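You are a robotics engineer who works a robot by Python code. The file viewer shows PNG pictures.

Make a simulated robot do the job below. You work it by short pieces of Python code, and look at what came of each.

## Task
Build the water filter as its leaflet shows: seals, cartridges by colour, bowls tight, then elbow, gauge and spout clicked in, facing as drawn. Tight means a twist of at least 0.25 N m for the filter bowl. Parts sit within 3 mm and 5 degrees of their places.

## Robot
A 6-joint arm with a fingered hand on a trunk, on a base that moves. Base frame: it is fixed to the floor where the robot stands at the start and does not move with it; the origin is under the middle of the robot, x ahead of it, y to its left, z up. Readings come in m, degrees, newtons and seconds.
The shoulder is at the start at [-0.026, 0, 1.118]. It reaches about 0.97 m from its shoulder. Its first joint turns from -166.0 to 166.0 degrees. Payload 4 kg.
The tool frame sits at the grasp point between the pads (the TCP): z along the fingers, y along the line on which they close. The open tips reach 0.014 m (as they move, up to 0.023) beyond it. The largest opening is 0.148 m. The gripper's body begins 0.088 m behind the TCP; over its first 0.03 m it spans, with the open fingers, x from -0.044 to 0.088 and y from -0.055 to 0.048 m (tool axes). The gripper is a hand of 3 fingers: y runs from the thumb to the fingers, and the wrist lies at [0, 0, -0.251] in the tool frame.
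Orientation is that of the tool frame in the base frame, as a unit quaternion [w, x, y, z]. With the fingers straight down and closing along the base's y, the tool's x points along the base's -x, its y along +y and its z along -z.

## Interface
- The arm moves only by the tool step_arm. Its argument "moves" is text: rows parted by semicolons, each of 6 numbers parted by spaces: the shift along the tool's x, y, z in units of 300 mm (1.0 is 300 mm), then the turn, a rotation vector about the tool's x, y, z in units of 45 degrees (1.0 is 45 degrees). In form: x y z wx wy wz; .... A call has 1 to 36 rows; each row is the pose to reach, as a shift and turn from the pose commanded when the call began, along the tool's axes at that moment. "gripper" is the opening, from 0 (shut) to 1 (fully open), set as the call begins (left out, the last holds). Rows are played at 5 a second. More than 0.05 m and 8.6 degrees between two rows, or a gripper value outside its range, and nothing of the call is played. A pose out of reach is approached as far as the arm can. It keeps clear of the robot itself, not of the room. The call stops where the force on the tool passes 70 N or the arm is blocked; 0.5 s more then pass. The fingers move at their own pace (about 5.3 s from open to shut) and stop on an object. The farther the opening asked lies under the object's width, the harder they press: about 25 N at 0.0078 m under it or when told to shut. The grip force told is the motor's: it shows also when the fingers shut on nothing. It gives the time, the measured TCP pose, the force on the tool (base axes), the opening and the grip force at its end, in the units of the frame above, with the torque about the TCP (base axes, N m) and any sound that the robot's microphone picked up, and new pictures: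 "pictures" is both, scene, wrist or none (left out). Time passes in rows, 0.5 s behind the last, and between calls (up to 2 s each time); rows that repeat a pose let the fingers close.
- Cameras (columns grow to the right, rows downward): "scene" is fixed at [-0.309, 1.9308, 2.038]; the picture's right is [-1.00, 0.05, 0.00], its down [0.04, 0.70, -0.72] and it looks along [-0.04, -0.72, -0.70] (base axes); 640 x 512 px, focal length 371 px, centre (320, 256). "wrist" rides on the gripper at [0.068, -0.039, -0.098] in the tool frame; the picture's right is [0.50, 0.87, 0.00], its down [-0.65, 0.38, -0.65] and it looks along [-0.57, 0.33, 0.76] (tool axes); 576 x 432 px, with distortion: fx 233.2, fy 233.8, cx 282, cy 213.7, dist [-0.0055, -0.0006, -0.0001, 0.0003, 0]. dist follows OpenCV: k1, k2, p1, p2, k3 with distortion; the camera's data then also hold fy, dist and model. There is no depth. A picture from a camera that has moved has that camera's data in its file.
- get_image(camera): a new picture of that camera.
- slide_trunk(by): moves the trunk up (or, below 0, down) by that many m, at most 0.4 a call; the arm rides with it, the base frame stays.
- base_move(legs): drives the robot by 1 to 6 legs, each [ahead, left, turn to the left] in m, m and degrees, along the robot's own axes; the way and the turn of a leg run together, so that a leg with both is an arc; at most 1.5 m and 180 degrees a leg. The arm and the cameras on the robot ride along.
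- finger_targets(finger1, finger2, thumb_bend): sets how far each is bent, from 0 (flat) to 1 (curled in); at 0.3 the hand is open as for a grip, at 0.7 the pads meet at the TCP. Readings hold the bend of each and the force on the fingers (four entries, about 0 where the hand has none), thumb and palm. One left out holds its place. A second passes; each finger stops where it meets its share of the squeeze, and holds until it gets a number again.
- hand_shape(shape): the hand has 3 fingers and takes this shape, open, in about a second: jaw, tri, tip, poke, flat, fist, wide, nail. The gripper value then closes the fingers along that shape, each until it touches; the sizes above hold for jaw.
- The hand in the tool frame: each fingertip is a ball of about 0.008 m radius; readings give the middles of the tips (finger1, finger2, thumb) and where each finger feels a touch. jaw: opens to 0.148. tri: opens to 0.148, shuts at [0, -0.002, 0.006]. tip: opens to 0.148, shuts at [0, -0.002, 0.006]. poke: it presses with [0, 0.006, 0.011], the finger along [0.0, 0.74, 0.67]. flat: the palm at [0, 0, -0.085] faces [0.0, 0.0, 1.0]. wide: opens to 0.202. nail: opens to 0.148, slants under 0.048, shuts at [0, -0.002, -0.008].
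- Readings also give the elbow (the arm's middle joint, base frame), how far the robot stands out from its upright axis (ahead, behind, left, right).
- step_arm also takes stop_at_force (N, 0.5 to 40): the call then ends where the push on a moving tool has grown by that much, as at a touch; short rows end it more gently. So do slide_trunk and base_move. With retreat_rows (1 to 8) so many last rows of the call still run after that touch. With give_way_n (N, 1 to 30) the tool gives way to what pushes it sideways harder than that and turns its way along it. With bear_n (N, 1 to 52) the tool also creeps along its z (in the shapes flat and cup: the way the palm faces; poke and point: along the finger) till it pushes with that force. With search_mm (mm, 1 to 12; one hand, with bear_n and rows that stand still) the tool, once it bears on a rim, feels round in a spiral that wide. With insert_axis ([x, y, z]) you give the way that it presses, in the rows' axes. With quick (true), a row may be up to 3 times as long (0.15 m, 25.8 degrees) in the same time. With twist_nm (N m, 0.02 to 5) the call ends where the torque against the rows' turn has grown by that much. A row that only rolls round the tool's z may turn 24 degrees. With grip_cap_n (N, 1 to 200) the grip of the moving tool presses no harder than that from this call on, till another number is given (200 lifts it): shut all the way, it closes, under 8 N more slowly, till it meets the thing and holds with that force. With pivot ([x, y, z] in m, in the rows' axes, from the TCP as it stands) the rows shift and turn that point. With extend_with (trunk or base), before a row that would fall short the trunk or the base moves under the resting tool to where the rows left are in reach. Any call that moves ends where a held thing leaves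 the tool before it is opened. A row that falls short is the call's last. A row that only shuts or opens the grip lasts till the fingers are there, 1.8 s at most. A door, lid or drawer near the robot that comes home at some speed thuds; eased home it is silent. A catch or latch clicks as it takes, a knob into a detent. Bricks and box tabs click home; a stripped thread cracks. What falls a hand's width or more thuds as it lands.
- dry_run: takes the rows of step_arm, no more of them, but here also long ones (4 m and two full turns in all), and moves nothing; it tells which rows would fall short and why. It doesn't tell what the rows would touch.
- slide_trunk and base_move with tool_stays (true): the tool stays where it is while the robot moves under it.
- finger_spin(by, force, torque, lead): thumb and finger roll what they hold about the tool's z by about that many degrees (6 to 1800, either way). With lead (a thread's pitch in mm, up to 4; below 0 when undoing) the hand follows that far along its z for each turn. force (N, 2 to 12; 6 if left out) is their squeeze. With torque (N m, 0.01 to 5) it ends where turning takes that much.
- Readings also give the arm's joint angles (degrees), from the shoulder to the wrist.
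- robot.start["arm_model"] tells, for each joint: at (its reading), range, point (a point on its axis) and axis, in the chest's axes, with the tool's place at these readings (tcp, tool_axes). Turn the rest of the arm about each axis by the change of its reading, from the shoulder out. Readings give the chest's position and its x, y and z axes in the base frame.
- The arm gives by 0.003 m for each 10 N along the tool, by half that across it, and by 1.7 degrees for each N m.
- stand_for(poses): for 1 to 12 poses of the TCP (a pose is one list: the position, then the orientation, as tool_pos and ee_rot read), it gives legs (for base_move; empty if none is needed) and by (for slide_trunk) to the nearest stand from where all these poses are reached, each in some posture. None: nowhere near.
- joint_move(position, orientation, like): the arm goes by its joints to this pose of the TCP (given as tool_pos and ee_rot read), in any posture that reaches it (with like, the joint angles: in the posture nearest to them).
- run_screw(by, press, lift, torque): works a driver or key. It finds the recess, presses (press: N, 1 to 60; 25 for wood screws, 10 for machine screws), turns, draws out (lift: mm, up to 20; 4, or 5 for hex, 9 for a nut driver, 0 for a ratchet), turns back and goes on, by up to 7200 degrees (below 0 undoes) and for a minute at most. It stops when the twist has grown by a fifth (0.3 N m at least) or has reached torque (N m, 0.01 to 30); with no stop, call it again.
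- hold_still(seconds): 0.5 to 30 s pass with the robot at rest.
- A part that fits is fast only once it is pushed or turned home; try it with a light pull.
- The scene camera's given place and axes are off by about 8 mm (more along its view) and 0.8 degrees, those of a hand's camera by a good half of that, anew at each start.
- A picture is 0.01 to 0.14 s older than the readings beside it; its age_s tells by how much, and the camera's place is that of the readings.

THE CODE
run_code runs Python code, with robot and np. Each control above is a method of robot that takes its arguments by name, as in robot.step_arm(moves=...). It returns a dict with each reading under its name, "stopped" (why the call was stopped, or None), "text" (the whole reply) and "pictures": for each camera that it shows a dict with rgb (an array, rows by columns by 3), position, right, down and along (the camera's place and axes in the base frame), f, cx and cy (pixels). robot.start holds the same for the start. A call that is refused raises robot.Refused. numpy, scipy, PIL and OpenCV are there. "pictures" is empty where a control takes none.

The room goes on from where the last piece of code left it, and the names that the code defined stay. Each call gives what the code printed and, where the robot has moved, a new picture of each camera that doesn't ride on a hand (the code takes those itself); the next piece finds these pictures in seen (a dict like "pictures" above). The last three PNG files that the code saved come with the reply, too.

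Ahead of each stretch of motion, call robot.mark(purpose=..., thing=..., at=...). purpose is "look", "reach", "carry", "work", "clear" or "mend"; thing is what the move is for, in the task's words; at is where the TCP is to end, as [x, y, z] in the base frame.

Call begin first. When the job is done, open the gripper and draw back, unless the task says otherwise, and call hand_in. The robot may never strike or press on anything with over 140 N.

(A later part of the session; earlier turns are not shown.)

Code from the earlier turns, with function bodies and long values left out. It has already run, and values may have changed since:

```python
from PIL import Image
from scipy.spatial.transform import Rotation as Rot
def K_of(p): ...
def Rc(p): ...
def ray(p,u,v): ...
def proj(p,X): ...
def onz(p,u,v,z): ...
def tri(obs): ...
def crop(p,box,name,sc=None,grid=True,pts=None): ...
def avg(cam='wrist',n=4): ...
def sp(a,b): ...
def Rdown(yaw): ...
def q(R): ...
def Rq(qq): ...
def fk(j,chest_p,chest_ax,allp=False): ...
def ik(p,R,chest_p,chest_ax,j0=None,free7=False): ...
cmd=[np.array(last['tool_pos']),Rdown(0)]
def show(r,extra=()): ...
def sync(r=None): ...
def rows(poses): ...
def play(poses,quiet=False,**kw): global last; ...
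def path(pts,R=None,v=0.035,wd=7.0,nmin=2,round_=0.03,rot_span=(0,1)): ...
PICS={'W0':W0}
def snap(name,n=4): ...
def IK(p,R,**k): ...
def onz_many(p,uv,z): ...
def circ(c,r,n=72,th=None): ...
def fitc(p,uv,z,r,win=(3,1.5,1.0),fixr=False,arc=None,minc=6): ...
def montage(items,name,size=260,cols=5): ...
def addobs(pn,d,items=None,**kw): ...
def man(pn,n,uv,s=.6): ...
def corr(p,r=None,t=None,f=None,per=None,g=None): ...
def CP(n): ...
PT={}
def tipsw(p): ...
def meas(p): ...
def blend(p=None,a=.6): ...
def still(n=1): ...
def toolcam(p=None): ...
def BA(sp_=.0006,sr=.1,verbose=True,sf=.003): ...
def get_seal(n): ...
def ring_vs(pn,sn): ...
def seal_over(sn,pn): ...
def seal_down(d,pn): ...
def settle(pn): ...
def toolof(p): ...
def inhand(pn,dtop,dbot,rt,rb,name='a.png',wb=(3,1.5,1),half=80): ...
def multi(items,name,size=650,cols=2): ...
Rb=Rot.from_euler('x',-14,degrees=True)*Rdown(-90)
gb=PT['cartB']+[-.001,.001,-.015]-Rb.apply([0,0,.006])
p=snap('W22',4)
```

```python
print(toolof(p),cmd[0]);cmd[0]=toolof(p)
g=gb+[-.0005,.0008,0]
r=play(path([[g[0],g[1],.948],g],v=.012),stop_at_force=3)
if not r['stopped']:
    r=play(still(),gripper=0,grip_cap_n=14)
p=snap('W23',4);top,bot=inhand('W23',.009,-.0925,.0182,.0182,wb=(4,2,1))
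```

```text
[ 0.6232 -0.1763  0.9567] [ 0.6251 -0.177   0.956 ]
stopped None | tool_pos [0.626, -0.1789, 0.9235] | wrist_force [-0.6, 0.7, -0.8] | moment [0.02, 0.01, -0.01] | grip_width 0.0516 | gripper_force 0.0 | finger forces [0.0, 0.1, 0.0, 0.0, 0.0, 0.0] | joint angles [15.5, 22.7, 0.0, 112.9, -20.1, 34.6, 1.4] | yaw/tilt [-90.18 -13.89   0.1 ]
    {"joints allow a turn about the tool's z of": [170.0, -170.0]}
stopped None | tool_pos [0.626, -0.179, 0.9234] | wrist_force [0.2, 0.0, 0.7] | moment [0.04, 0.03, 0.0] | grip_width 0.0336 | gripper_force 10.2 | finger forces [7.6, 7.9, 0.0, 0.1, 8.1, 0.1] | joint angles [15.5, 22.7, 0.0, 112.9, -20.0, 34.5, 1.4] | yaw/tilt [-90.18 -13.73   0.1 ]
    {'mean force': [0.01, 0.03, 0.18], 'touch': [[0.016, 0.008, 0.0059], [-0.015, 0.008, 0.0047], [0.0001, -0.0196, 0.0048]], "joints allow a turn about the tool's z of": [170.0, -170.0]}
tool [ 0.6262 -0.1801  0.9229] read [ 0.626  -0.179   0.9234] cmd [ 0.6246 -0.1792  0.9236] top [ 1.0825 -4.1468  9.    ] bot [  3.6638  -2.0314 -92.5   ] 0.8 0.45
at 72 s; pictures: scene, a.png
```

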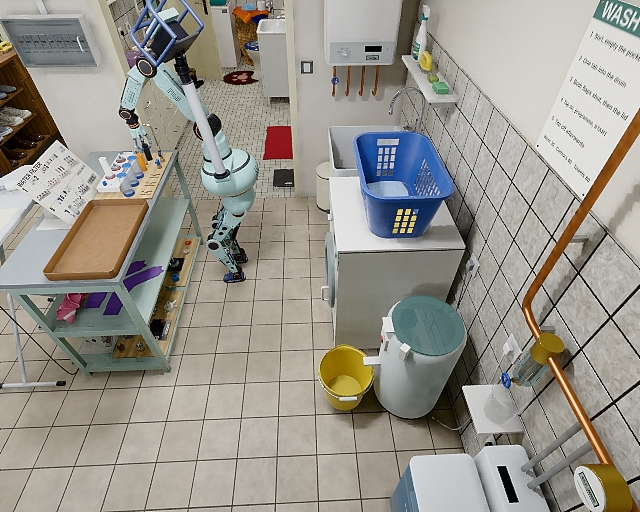

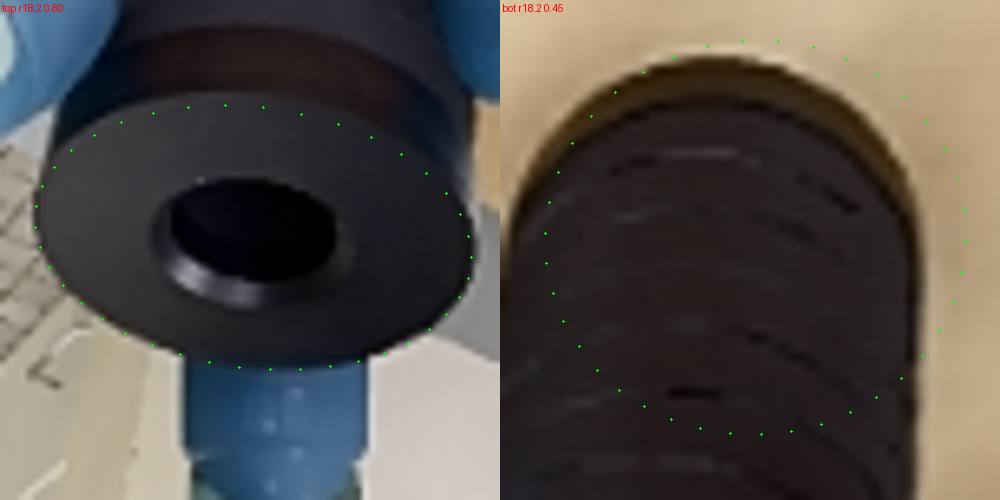

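```python
def inhand(pn,dtop,dbot,rt,rb,name='a.png',wb=(3,1.5,1),half=80,off=(0,0),offb=None):
    p=PICS[pn];c=corr(p);m=toolof(p);d=m-c['position'];a=np.degrees(np.arctan2(d[1],d[0]))
    offb=off if offb is None else offb
    f=fitc(c,proj(c,m+[*off,dtop])[0],m[2]+dtop,rt,win=(5,2,1),arc=[(a-100,a+100)],fixr=True)
    h=fitc(c,proj(c,m+[*offb,dbot])[0],m[2]+dbot,rb,win=wb,arc=[(a+180-half,a+180+half)],fixr=True,minc=2.5)
    montage([('top',c,f),('bot',c,h)],name,500,2)
    print('tool',m,'read',p['tool'][0],'cmd',cmd[0],'top',(f['c']-m)*1e3,'bot',(h['c']-m)*1e3,round(f['inl'],2),round(h['inl'],2))
    return f['c']-m,h['c']-m
top,bot=inhand('W23',.009,-.0925,.0182,.0182,name='/tmp/x.bmp',off=(.001,-.0045))
t=PT['spig2'][:2]-[.001,-.004]
robot.mark(purpose='carry',thing='black cartridge',at=[*t,.977])
x0,y0=cmd[0][:2]
r=play(path([[x0,y0,.962],[.64,-.145,1.005],[.71,-.09,1.035],[*t,1.035],[*t,1.007]],v=.025,round_=.018))
p=snap('W24',4);top,bot=inhand('W24',.009,-.0925,.0182,.0182,off=(.001,-.0045),wb=(5,3,1.5,1))
crop(p,(200,20,400,240),'b.png',5,pts=proj(corr(p),circ([*PT['spig2'][:2],.871],.0287,36)))
```

```text
tool [ 0.6262 -0.1801  0.9229] read [ 0.626  -0.179   0.9234] cmd [ 0.6246 -0.1792  0.9236] top [ 1.0852 -4.1488  9.    ] bot [  1.461   -5.0519 -92.5   ] 0.8 1.0
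stopped None | tool_pos [0.7671, -0.018, 1.0062] | wrist_force [0.4, 0.1, -0.6] | moment [0.03, -0.01, -0.02] | grip_width 0.0343 | gripper_force 14.0 | finger forces [10.4, 11.2, 0.1, 0.0, 12.5, 0.0] | joint angles [-4.2, 31.3, 0.0, 79.8, -16.3, 63.1, 12.1] | yaw/tilt [-90.31 -13.97  -0.13]
    {'touch': [[0.0153, 0.0083, 0.0059], [-0.0162, 0.008, 0.0041], [-0.0004, -0.0193, 0.0054]], "joints allow a turn about the tool's z of": [160.0, -180.0]}
tool [ 0.7658 -0.0191  1.0045] read [ 0.7671 -0.018   1.0062] cmd [ 0.765  -0.0195  1.007 ] top [ 1.0491 -4.1778  9.    ] bot [  0.9908  -6.7242 -92.5   ] 0.8 0.78
at 76 s; pictures: scene, a.png, b.png
```

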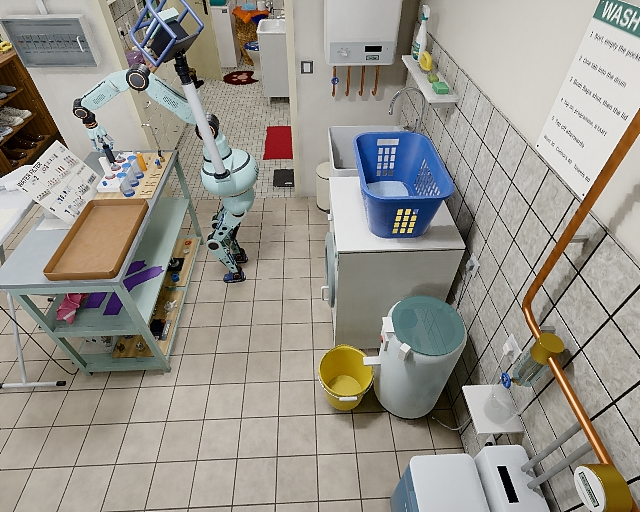

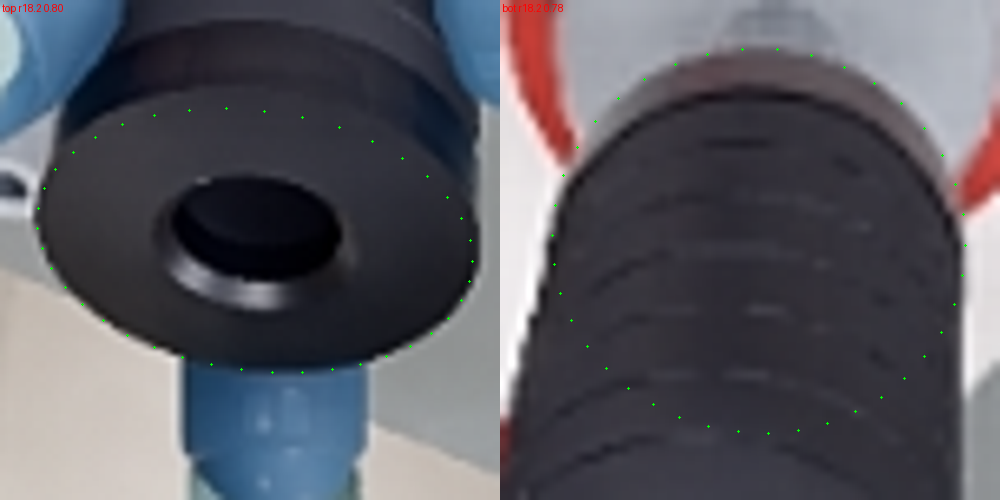

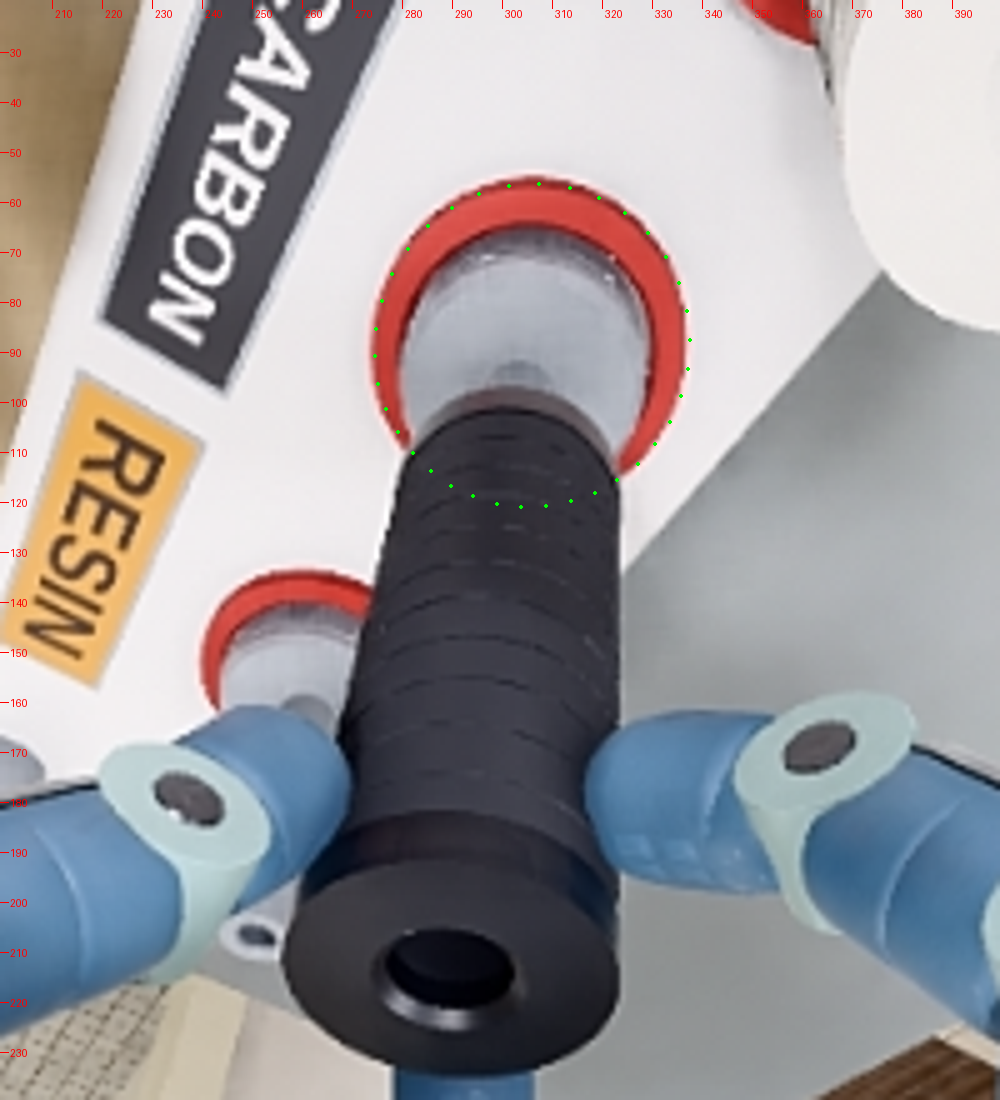

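```python
t=cmd[0][:2]+[-.001,.0005];cmd[0][2]=1.006
R_=Rot.from_euler('x',1.3,degrees=True)*cmd[1]
r=play(path([[*t,1.0],[*t,.973]],R_,v=.005,rot_span=(0,.2)),stop_at_force=7)
p=snap('W25',4);crop(p,(200,20,400,240),'b.png',5,pts=proj(corr(p),circ([*PT['spig2'][:2],.885],.0182,36)));print(toolof(p))
```

```text
stopped None | tool_pos [0.7665, -0.0189, 0.9776] | wrist_force [0.5, 0.2, 4.7] | moment [0.02, 0.01, 0.02] | grip_width 0.0343 | gripper_force 13.8 | finger forces [11.3, 11.9, 0.1, 0.1, 14.1, 0.1] | joint angles [-3.7, 33.0, 0.0, 81.9, -15.8, 59.0, 12.3] | yaw/tilt [-90.25 -12.99   0.03]
    {'touch': [[0.0148, 0.0084, 0.0063], [-0.0165, 0.0076, 0.0053], [0.0, -0.0186, 0.0052]], "joints allow a turn about the tool's z of": [160.0, -180.0]}
[ 0.7658 -0.02    0.9757]
at 78 s; pictures: scene, b.png
```

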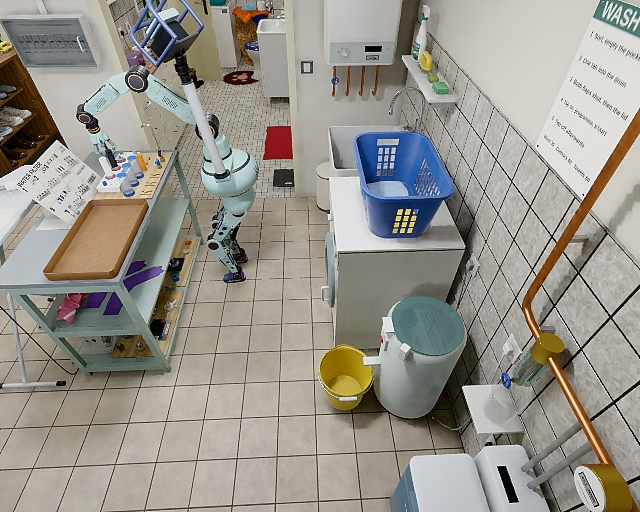

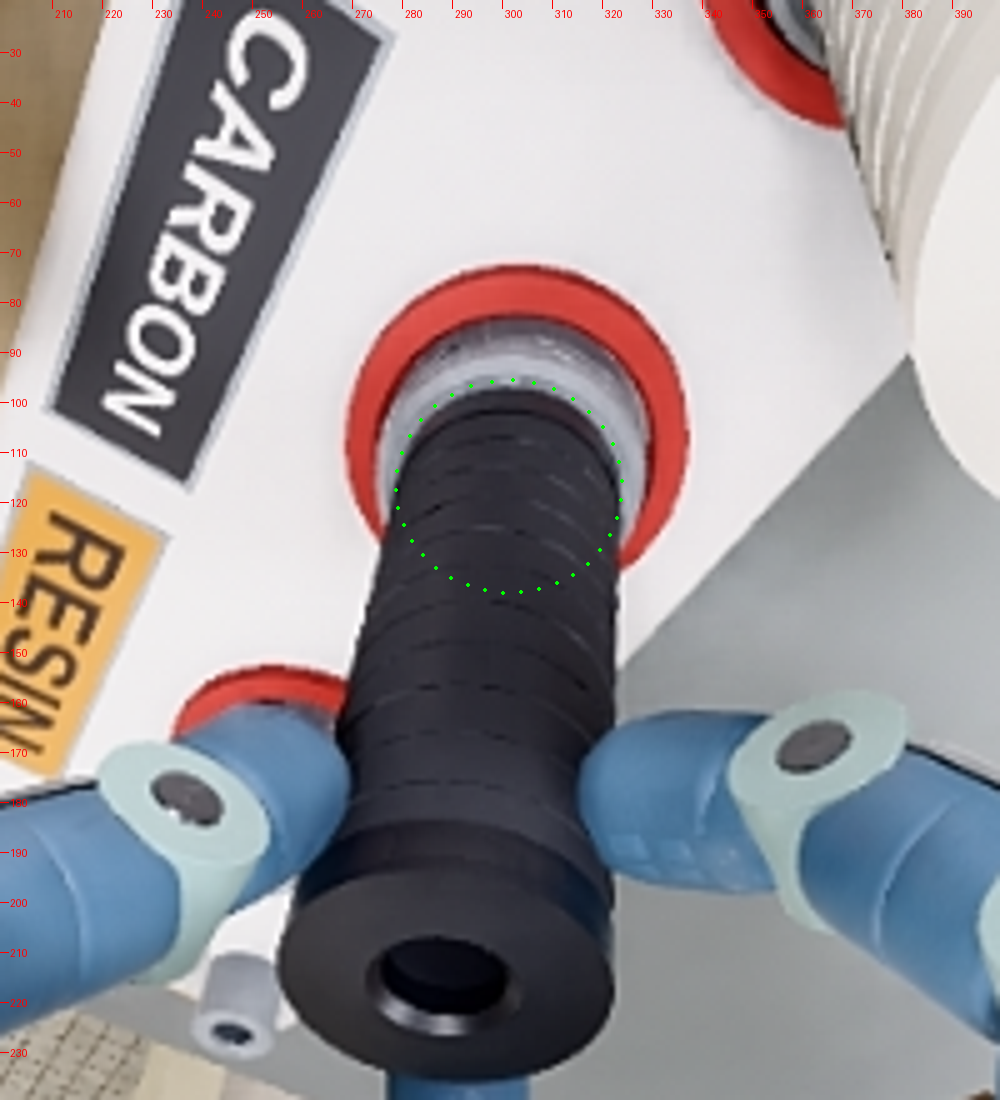

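```python
robot.mark(purpose='clear',thing='black cartridge',at=[*cmd[0][:2],1.02])
r=play([(cmd[0]+[0,0,.003],cmd[1])]*3,gripper=0.34);print(cmd[0]);blend(a=.5)
g=PT['cartO']+[-.0005,.0012,-.0075]
robot.mark(purpose='reach',thing='orange cartridge',at=g.tolist())
r=play(path([[*cmd[0][:2],1.035],[g[0],g[1],1.0],[g[0],g[1],.95]],Rdown(-115),v=.03,round_=.025,rot_span=(.15,.8)))
r=play(path([g],v=.012),stop_at_force=3)
if not r['stopped']:
    r=play(still(),gripper=0,grip_cap_n=14)
p=snap('W26',4);top,bot=inhand('W26',.0078,-.0935,.0182,.0182,off=(.001,-.001),wb=(4,2,1));crop(p,(0,0,576,432),'b.png',2)
```

```text
stopped None | tool_pos [0.7664, -0.0189, 0.9774] | wrist_force [0.4, -0.2, 0.2] | moment [-0.01, 0.02, 0.01] | grip_width 0.0521 | gripper_force 0.1 | finger forces [0.1, 0.0, 0.0, 0.1, 0.0, 0.1] | joint angles [-3.6, 33.0, 0.0, 81.9, -15.7, 59.1, 12.2] | yaw/tilt [-90.23 -12.99  -0.14]
    {'mean force': [0.03, 0.07, 0.32], "joints allow a turn about the tool's z of": [160.0, -180.0]}
[ 0.764 -0.019  0.976]
stopped None | tool_pos [0.6281, -0.0621, 0.9497] | wrist_force [-0.1, 0.4, -0.6] | moment [0.02, 0.03, 0.0] | grip_width 0.0521 | gripper_force 0.1 | finger forces [0.2, 0.0, 0.1, 0.0, 0.1, 0.1] | joint angles [8.2, 18.0, 0.0, 113.6, 1.8, 40.6, 15.6] | yaw/tilt [-115.07   -0.04   -0.16]
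    {"joints allow a turn about the tool's z of": [150.0, -180.0]}
stopped None | tool_pos [0.6276, -0.062, 0.925] | wrist_force [-0.3, 1.1, 0.4] | moment [0.03, -0.01, -0.02] | grip_width 0.0521 | gripper_force 0.0 | finger forces [0.0, 0.1, 0.0, 0.0, 0.0, 0.0] | joint angles [8.2, 20.6, 0.0, 114.5, 1.9, 37.0, 15.5] | yaw/tilt [-115.07   -0.04   -0.16]
    {"joints allow a turn about the tool's z of": [150.0, -180.0]}
stopped None | tool_pos [0.6276, -0.062, 0.9249] | wrist_force [1.1, 0.1, -0.4] | moment [0.0, 0.02, 0.01] | grip_width 0.034 | gripper_force 10.3 | finger forces [7.2, 8.1, 0.0, 0.0, 7.7, 0.1] | joint angles [8.2, 20.6, 0.0, 114.5, 1.9, 37.0, 15.5] | yaw/tilt [-115.07    0.      0.  ]
    {'mean force': [0.04, 0.25, 0.18], 'touch': [[0.0148, 0.0088, 0.0043], [-0.015, 0.009, 0.0048], [0.0008, -0.0171, 0.0054]], "joints allow a turn about the tool's z of": [150.0, -180.0]}
tool [ 0.6285 -0.0622  0.9238] read [ 0.6276 -0.062   0.9249] cmd [ 0.6277 -0.0609  0.9244] top [ 0.8153 -1.8087  7.8   ] bot [ -0.7586  -0.8104 -93.5   ] 0.86 0.9
at 85 s; pictures: scene, a.png, b.png
```

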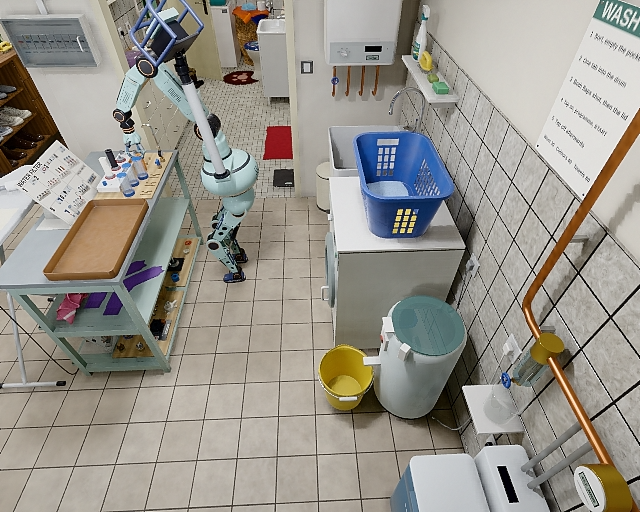

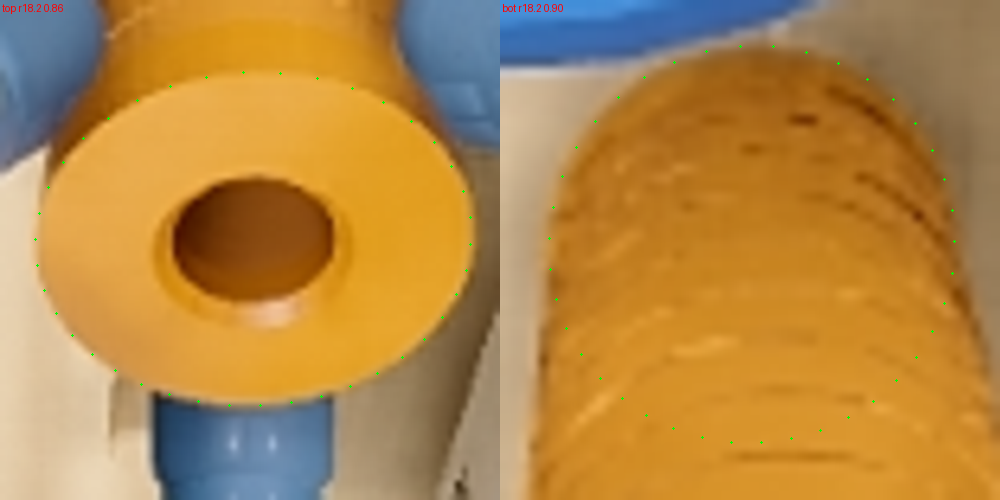

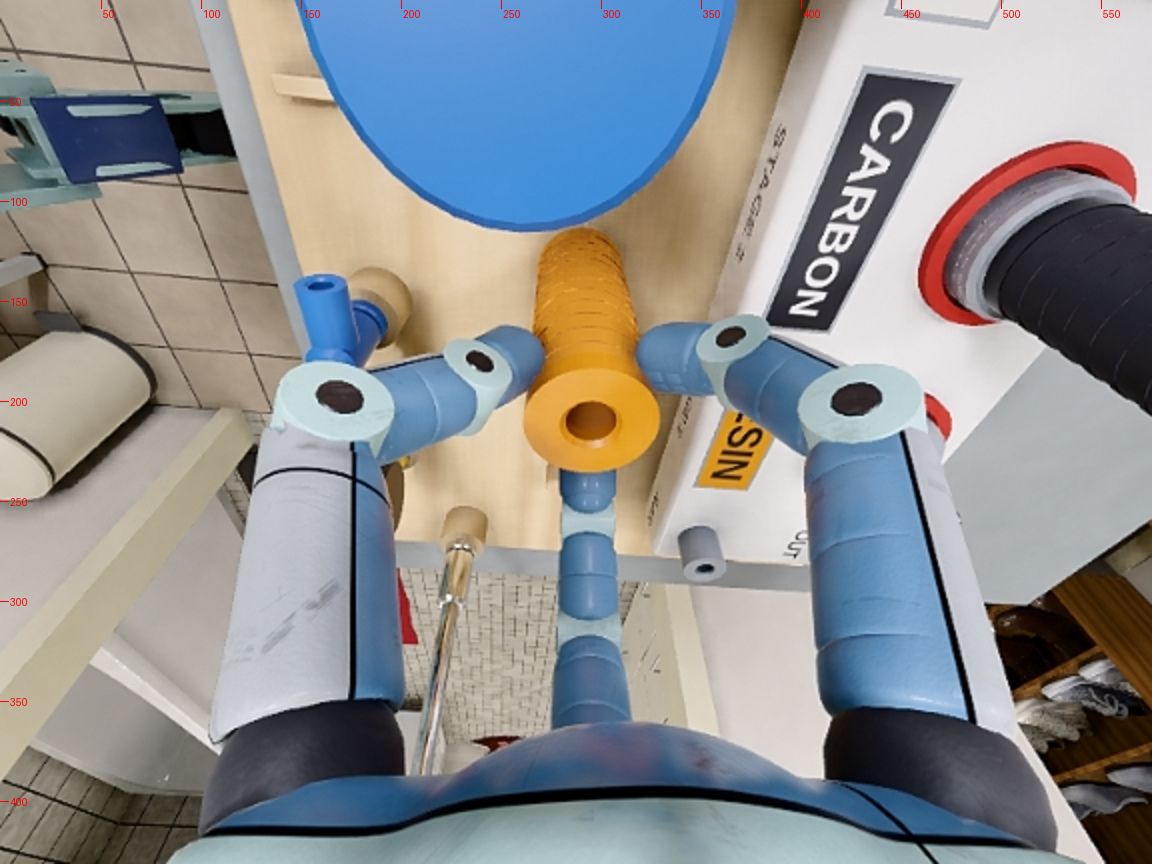

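```python
t=PT['spig3'][:2]-[0,-.001]
robot.mark(purpose='carry',thing='orange cartridge',at=[*t,.978])
r=play(path([[*cmd[0][:2],1.03],[*t,1.03],[*t,1.008]],v=.03,round_=.04))
p=snap('W27',4);top,bot=inhand('W27',.0078,-.0935,.0182,.0182,off=(.001,-.001),offb=(-.001,-.001),wb=(4,2,1))
def sealpos(pn,sn,half=100):
    p=PICS[pn];c=corr(p);d=PT[sn]-c['position'];a=np.degrees(np.arctan2(d[1],d[0]))
    h=fitc(c,proj(c,[*PT[sn][:2],.871])[0],.871,.0287,win=(3,2,1),arc=[(a+180-70,a+180+70)],fixr=True)
    print('seal',h['c'],h['inl']);return h['c']
sc_=sealpos('W27','spig3');print('shift',sc_[:2]-(toolof(p)+bot)[:2])
crop(p,(200,20,400,240),'b.png',5,pts=proj(corr(p),circ([*PT['spig3'][:2],.871],.0287,36)))
```

```text
stopped None | tool_pos [0.7668, -0.1109, 1.0073] | wrist_force [0.3, -0.1, -0.4] | moment [0.0, 0.0, 0.03] | grip_width 0.0336 | gripper_force 14.0 | finger forces [11.1, 11.8, 0.0, 0.0, 11.6, 0.0] | joint angles [11.4, 32.2, 0.0, 77.0, 1.8, 63.1, 13.1] | yaw/tilt [-115.07   -0.04   -0.16]
    {'touch': [[0.0155, 0.0099, 0.0055], [-0.015, 0.0076, 0.0048], [0.0008, -0.0172, 0.005]], "joints allow a turn about the tool's z of": [160.0, -180.0]}
tool [ 0.7653 -0.1112  1.0062] read [ 0.7668 -0.1109  1.0073] cmd [ 0.7653 -0.111   1.008 ] top [ 0.6037 -1.9043  7.8   ] bot [  0.1303  -2.5289 -93.5   ] 0.92 0.5
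seal [ 0.7641 -0.1119  0.871 ] 0.9714285714285714
shift [-0.0014  0.0017]
at 87 s; pictures: scene, a.png, b.png
```

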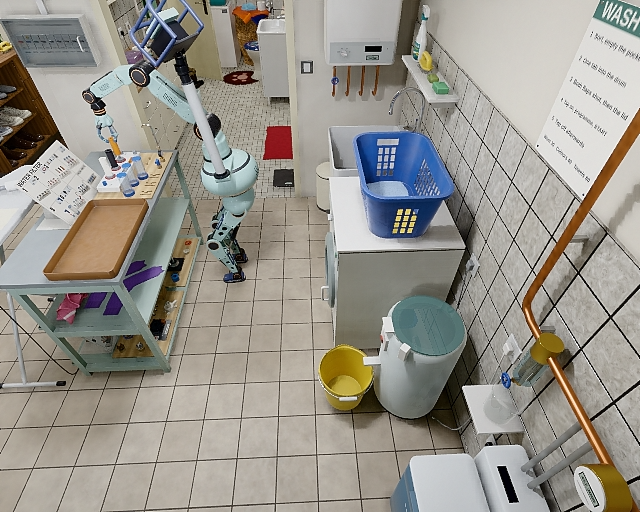

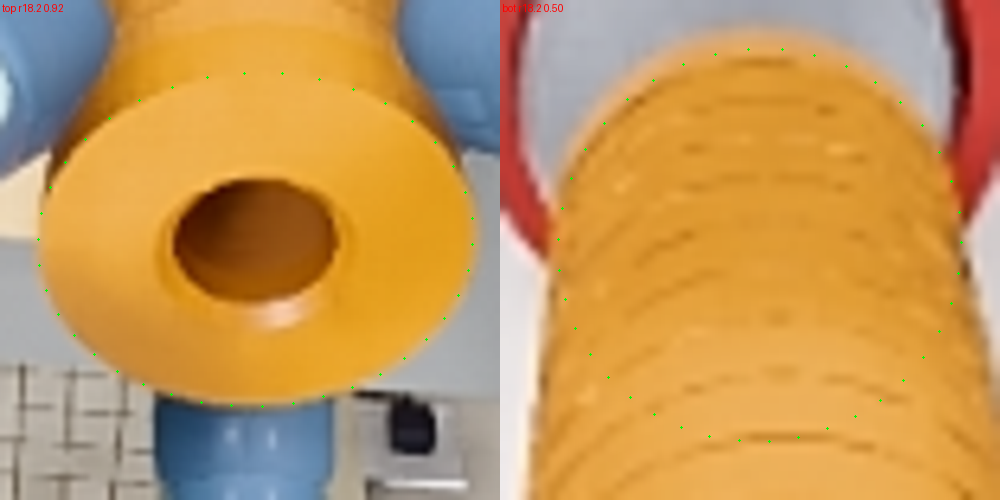

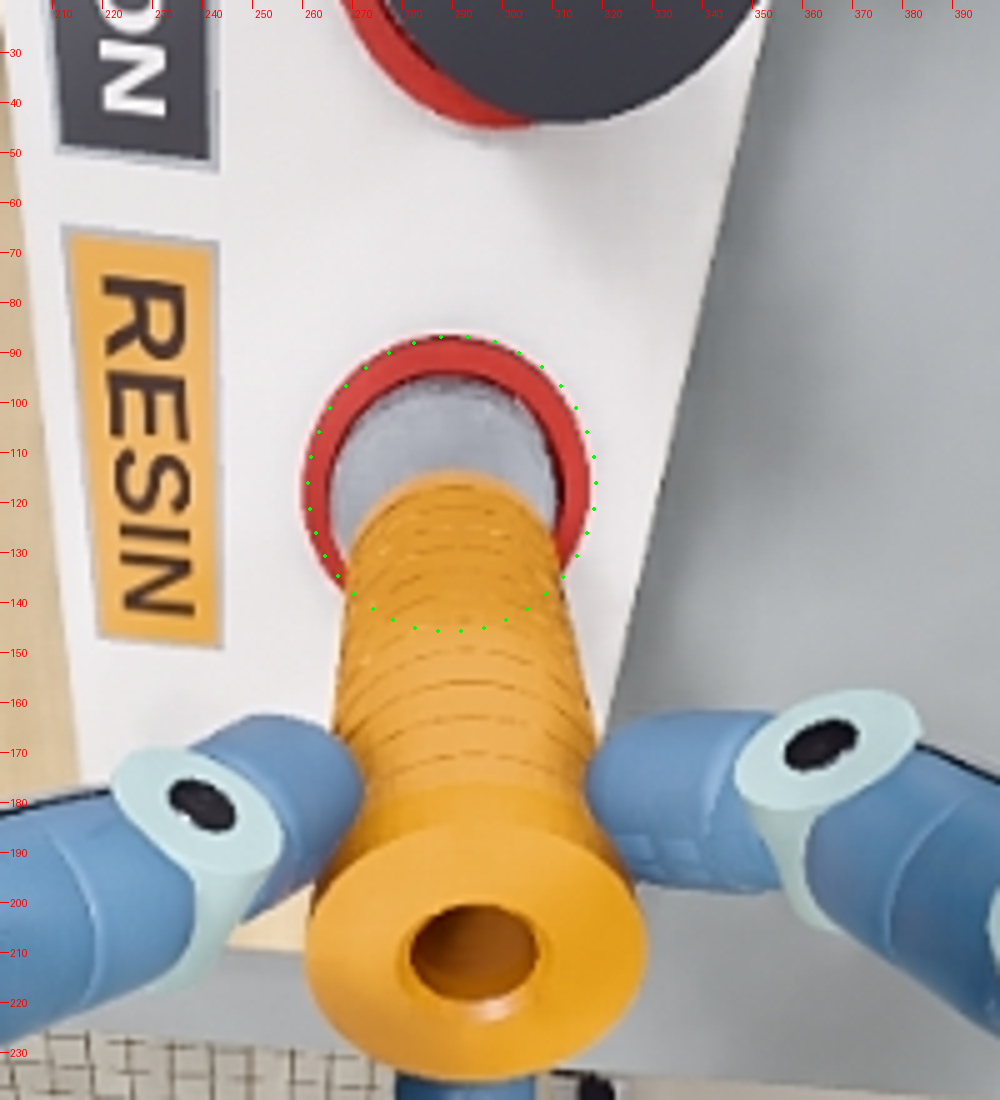

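```python
p=snap('W27',4);sc_=sealpos('W27','spig3');d=sc_[:2]-(toolof(p)[:2]+[.0001,-.001]);print(d)
t=cmd[0][:2]+d+[-.0002,0];cmd[0][2]=1.007
r=play(path([[*t,1.001],[*t,.9745]],v=.005),stop_at_force=7)
p=snap('W28',4);crop(p,(200,20,400,240),'b.png',5,pts=proj(corr(p),circ([*PT['spig3'][:2],.885],.0182,36)));print(toolof(p))
```

```text
seal [ 0.7641 -0.1119  0.871 ] 1.0
[-0.0014  0.0002]
stopped stopped in row 9: the force on the tool changed by as much as was asked; the commanded pose now lies on the row's line, as far along as the tool got | tool_pos [0.7634, -0.1113, 0.9782] | wrist_force [0.1, -0.9, 1.4] | moment [-0.02, -0.03, 0.02] | grip_width 0.0333 | gripper_force 13.5 | finger forces [11.6, 12.1, 0.0, 0.1, 12.4, 0.0] | joint angles [11.3, 33.6, 0.0, 79.5, 1.9, 59.1, 13.0] | yaw/tilt [-115.07    0.      0.  ]
    {'touch': [[0.0148, 0.0089, 0.0051], [-0.0141, 0.0079, 0.0055], [0.0013, -0.0184, 0.0053]], "joints allow a turn about the tool's z of": [160.0, -180.0], 'stopped in row 9': "the force on the tool changed by as much as was asked; the commanded pose now lies on the row's line, as far along as the tool got"}
[ 0.7649 -0.111   0.9779]
at 90 s; pictures: scene, b.png
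```

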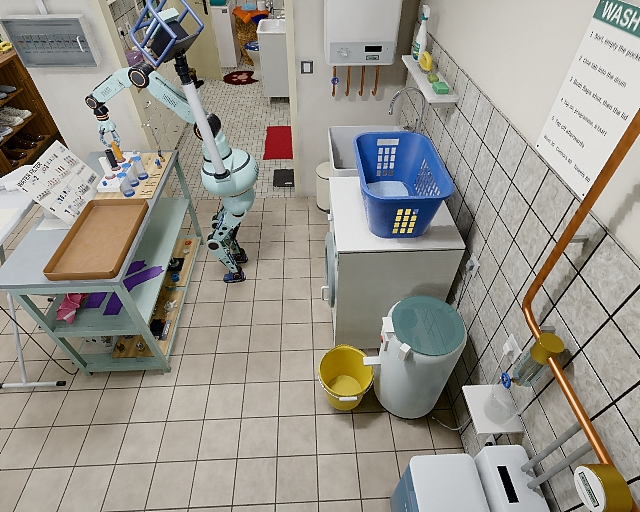

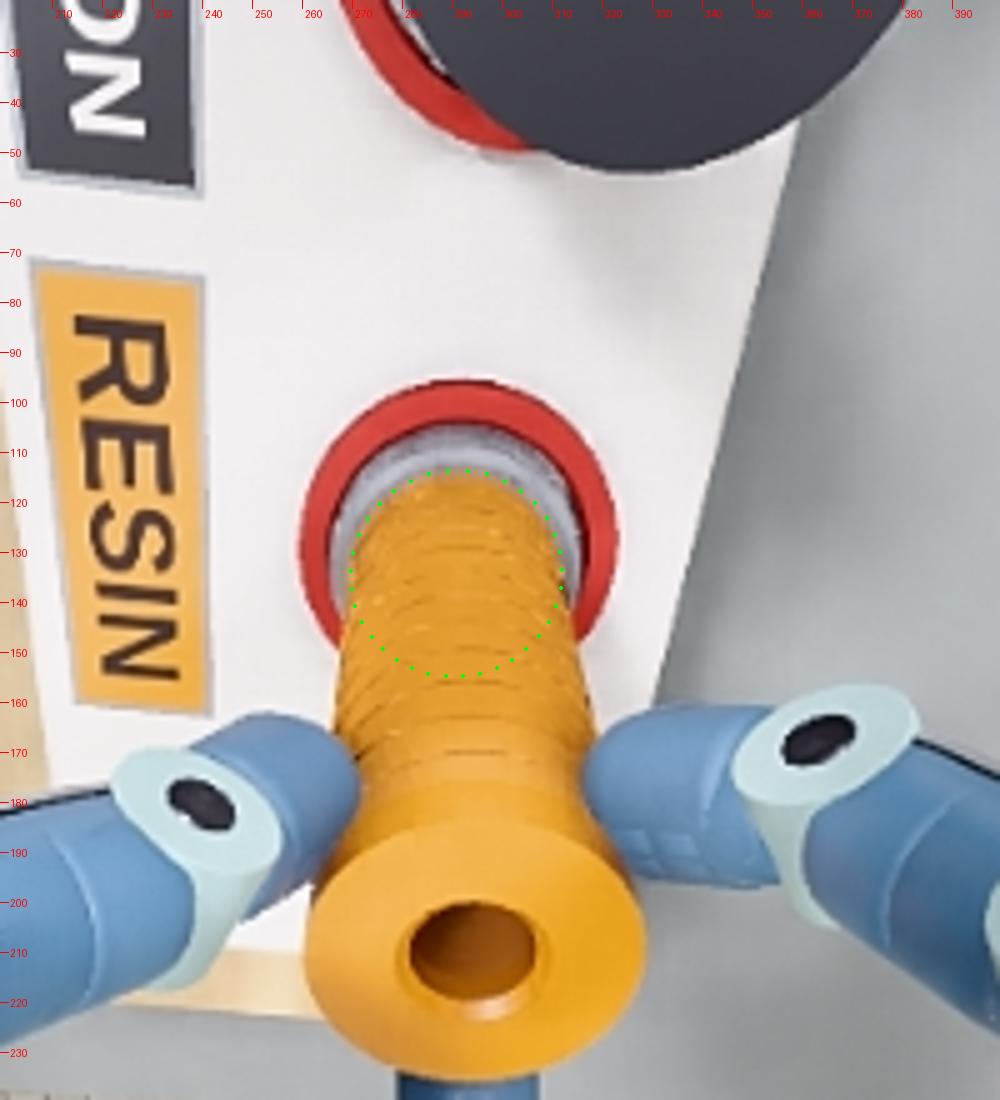

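```python
robot.mark(purpose='clear',thing='orange cartridge',at=[*cmd[0][:2],1.03])
cmd[0]=meas(p)
r=play(still(2),gripper=0.47,quiet=True)
g=np.array([.6383,.0081,.985])
robot.mark(purpose='reach',thing='filter bowl',at=[g[0],g[1],.947])
r=play(path([[*cmd[0][:2],1.04],[g[0],g[1],1.035],g],Rdown(15),v=.03,wd=8.2,round_=.035,rot_span=(.08,1)))
p=snap('W29',4);crop(p,(0,0,576,432),'a.png',2)
```

```text
stopped None | tool_pos [0.6382, 0.0078, 0.9849] | wrist_force [-0.3, -0.2, 0.7] | moment [-0.01, 0.03, 0.01] | grip_width 0.0703 | gripper_force 0.0 | finger forces [0.0, 0.0, 0.0, 0.0, 0.0, 0.0] | joint angles [-0.9, 15.1, 0.0, 110.9, -0.1, 46.1, -104.1] | yaw/tilt [15.17  0.21  0.14]
    {"joints allow a turn about the tool's z of": [270.0, -60.0]}
at 96 s; pictures: scene, a.png
```

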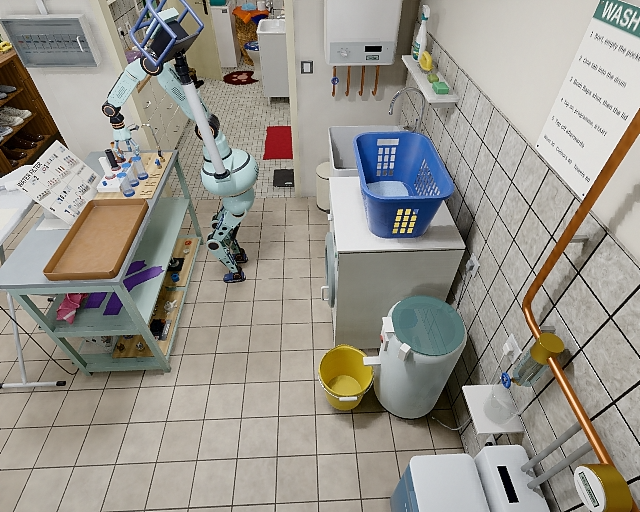

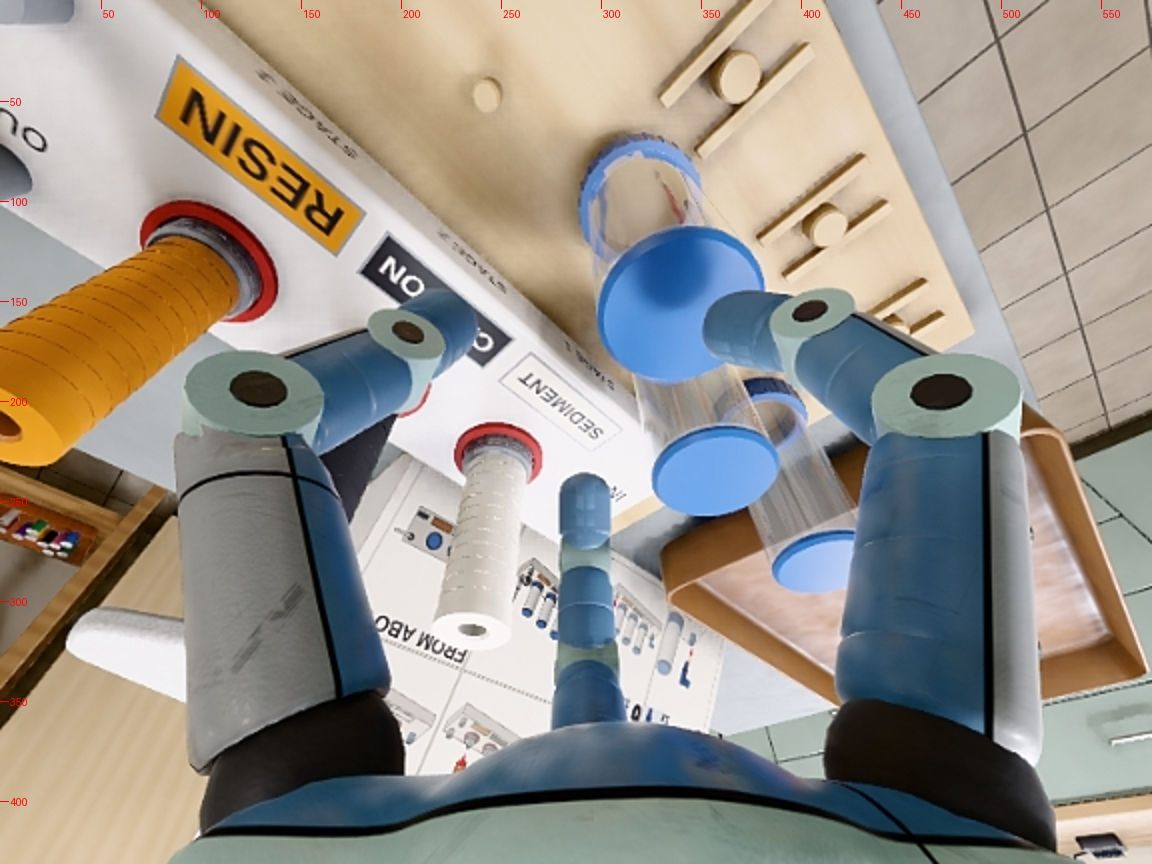

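```python
p=snap('W29',4);c=corr(p);print(toolof(p))
pts=np.concatenate([proj(c,circ(x,r_,24)) for x,r_ in [([.6383,.0081,.955],.0255),(PT['bowl2'],.0255),(PT['bowl1'],.0255),([*PT['spig3'][:2],.871],.0287),([*PT['spig1'][:2],.871],.0287),(PT['seal3'],.009),(PT['seal2'],.009)]])
crop(p,(0,0,576,432),'a.png',2,pts=pts)
c=CP('W1');c4=CP('W4')
multi([('W1',(60,0,276,216),proj(c,circ([.6383,.0081,.955],.0255,24))),('W4',(240,200,402,362),np.r_[proj(c4,circ([.6383,.0081,.955],.0255,24)),proj(c4,circ([.6383,.0081,.832],.029,24))])],'b.png')
```

```text
[0.6388 0.0078 0.9828]
at 96 s; pictures: a.png, b.png
```

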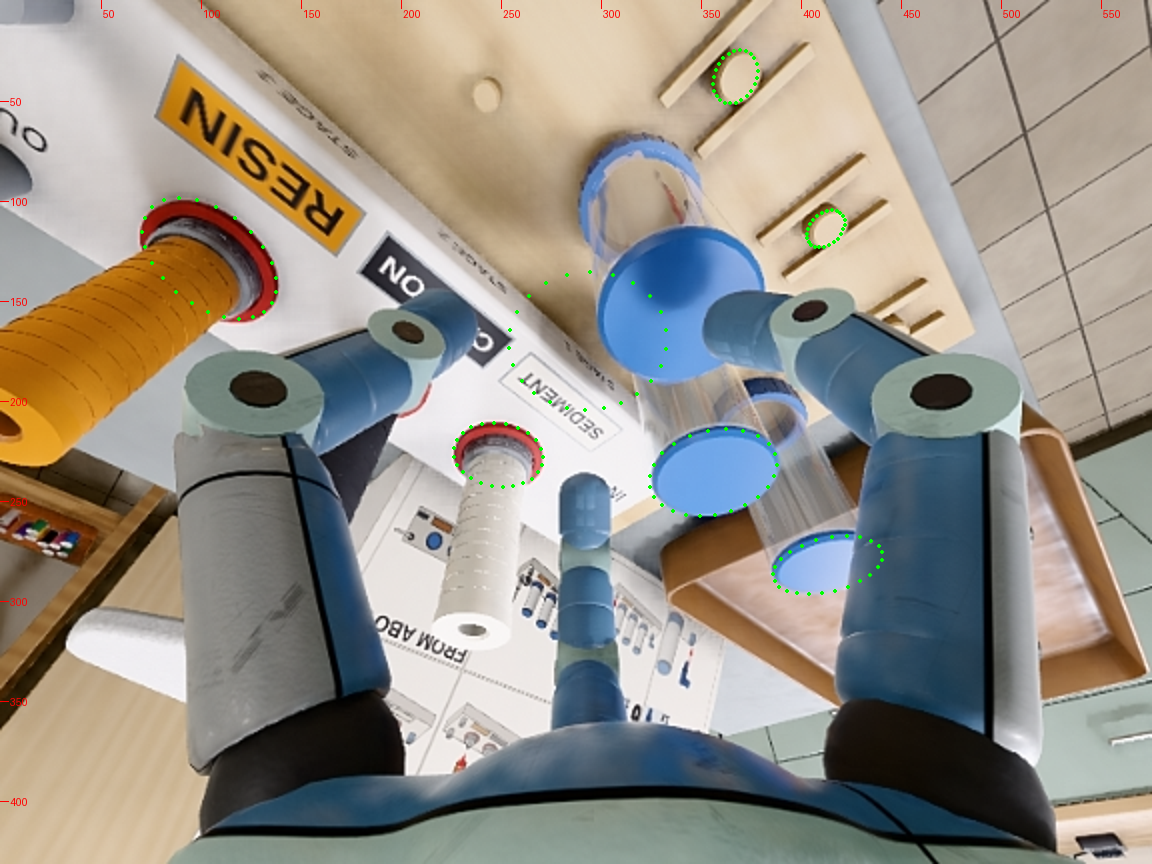

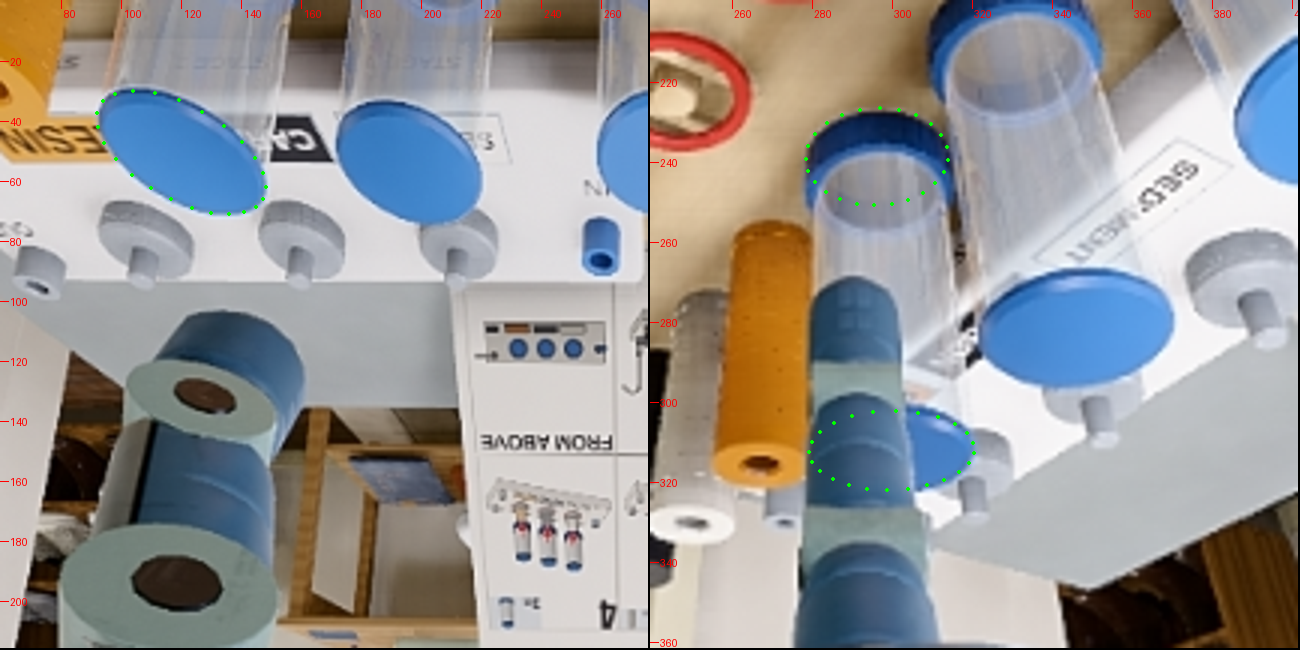

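```python
def ov(n):
    c=corr(PICS[n]);return np.r_[proj(c,circ([.6383,.0081,.955],.0255,36)),proj(c,circ([.6383,.0081,.832],.029,36))]
multi([(n,(0,0,576,432),ov(n)) for n in('W8','W11','W12','W14','W17','W21','W24','W26')],'a.png',576,3)
c=corr(PICS['W29']);f=fitc(c,(339,152),.955,.0255,win=(4,2,1));print(f['c'],f['r'])
f=fitc(c,(320,102),.832,.029,win=(4,2,1),arc=[(150,330)]);print(f['c'],f['r'])
```

```text
[0.6096 0.0186 0.955 ] 0.025229738965750162
[0.6114 0.0246 0.832 ] 0.031127634500638303
at 96 s; pictures: a.png
```

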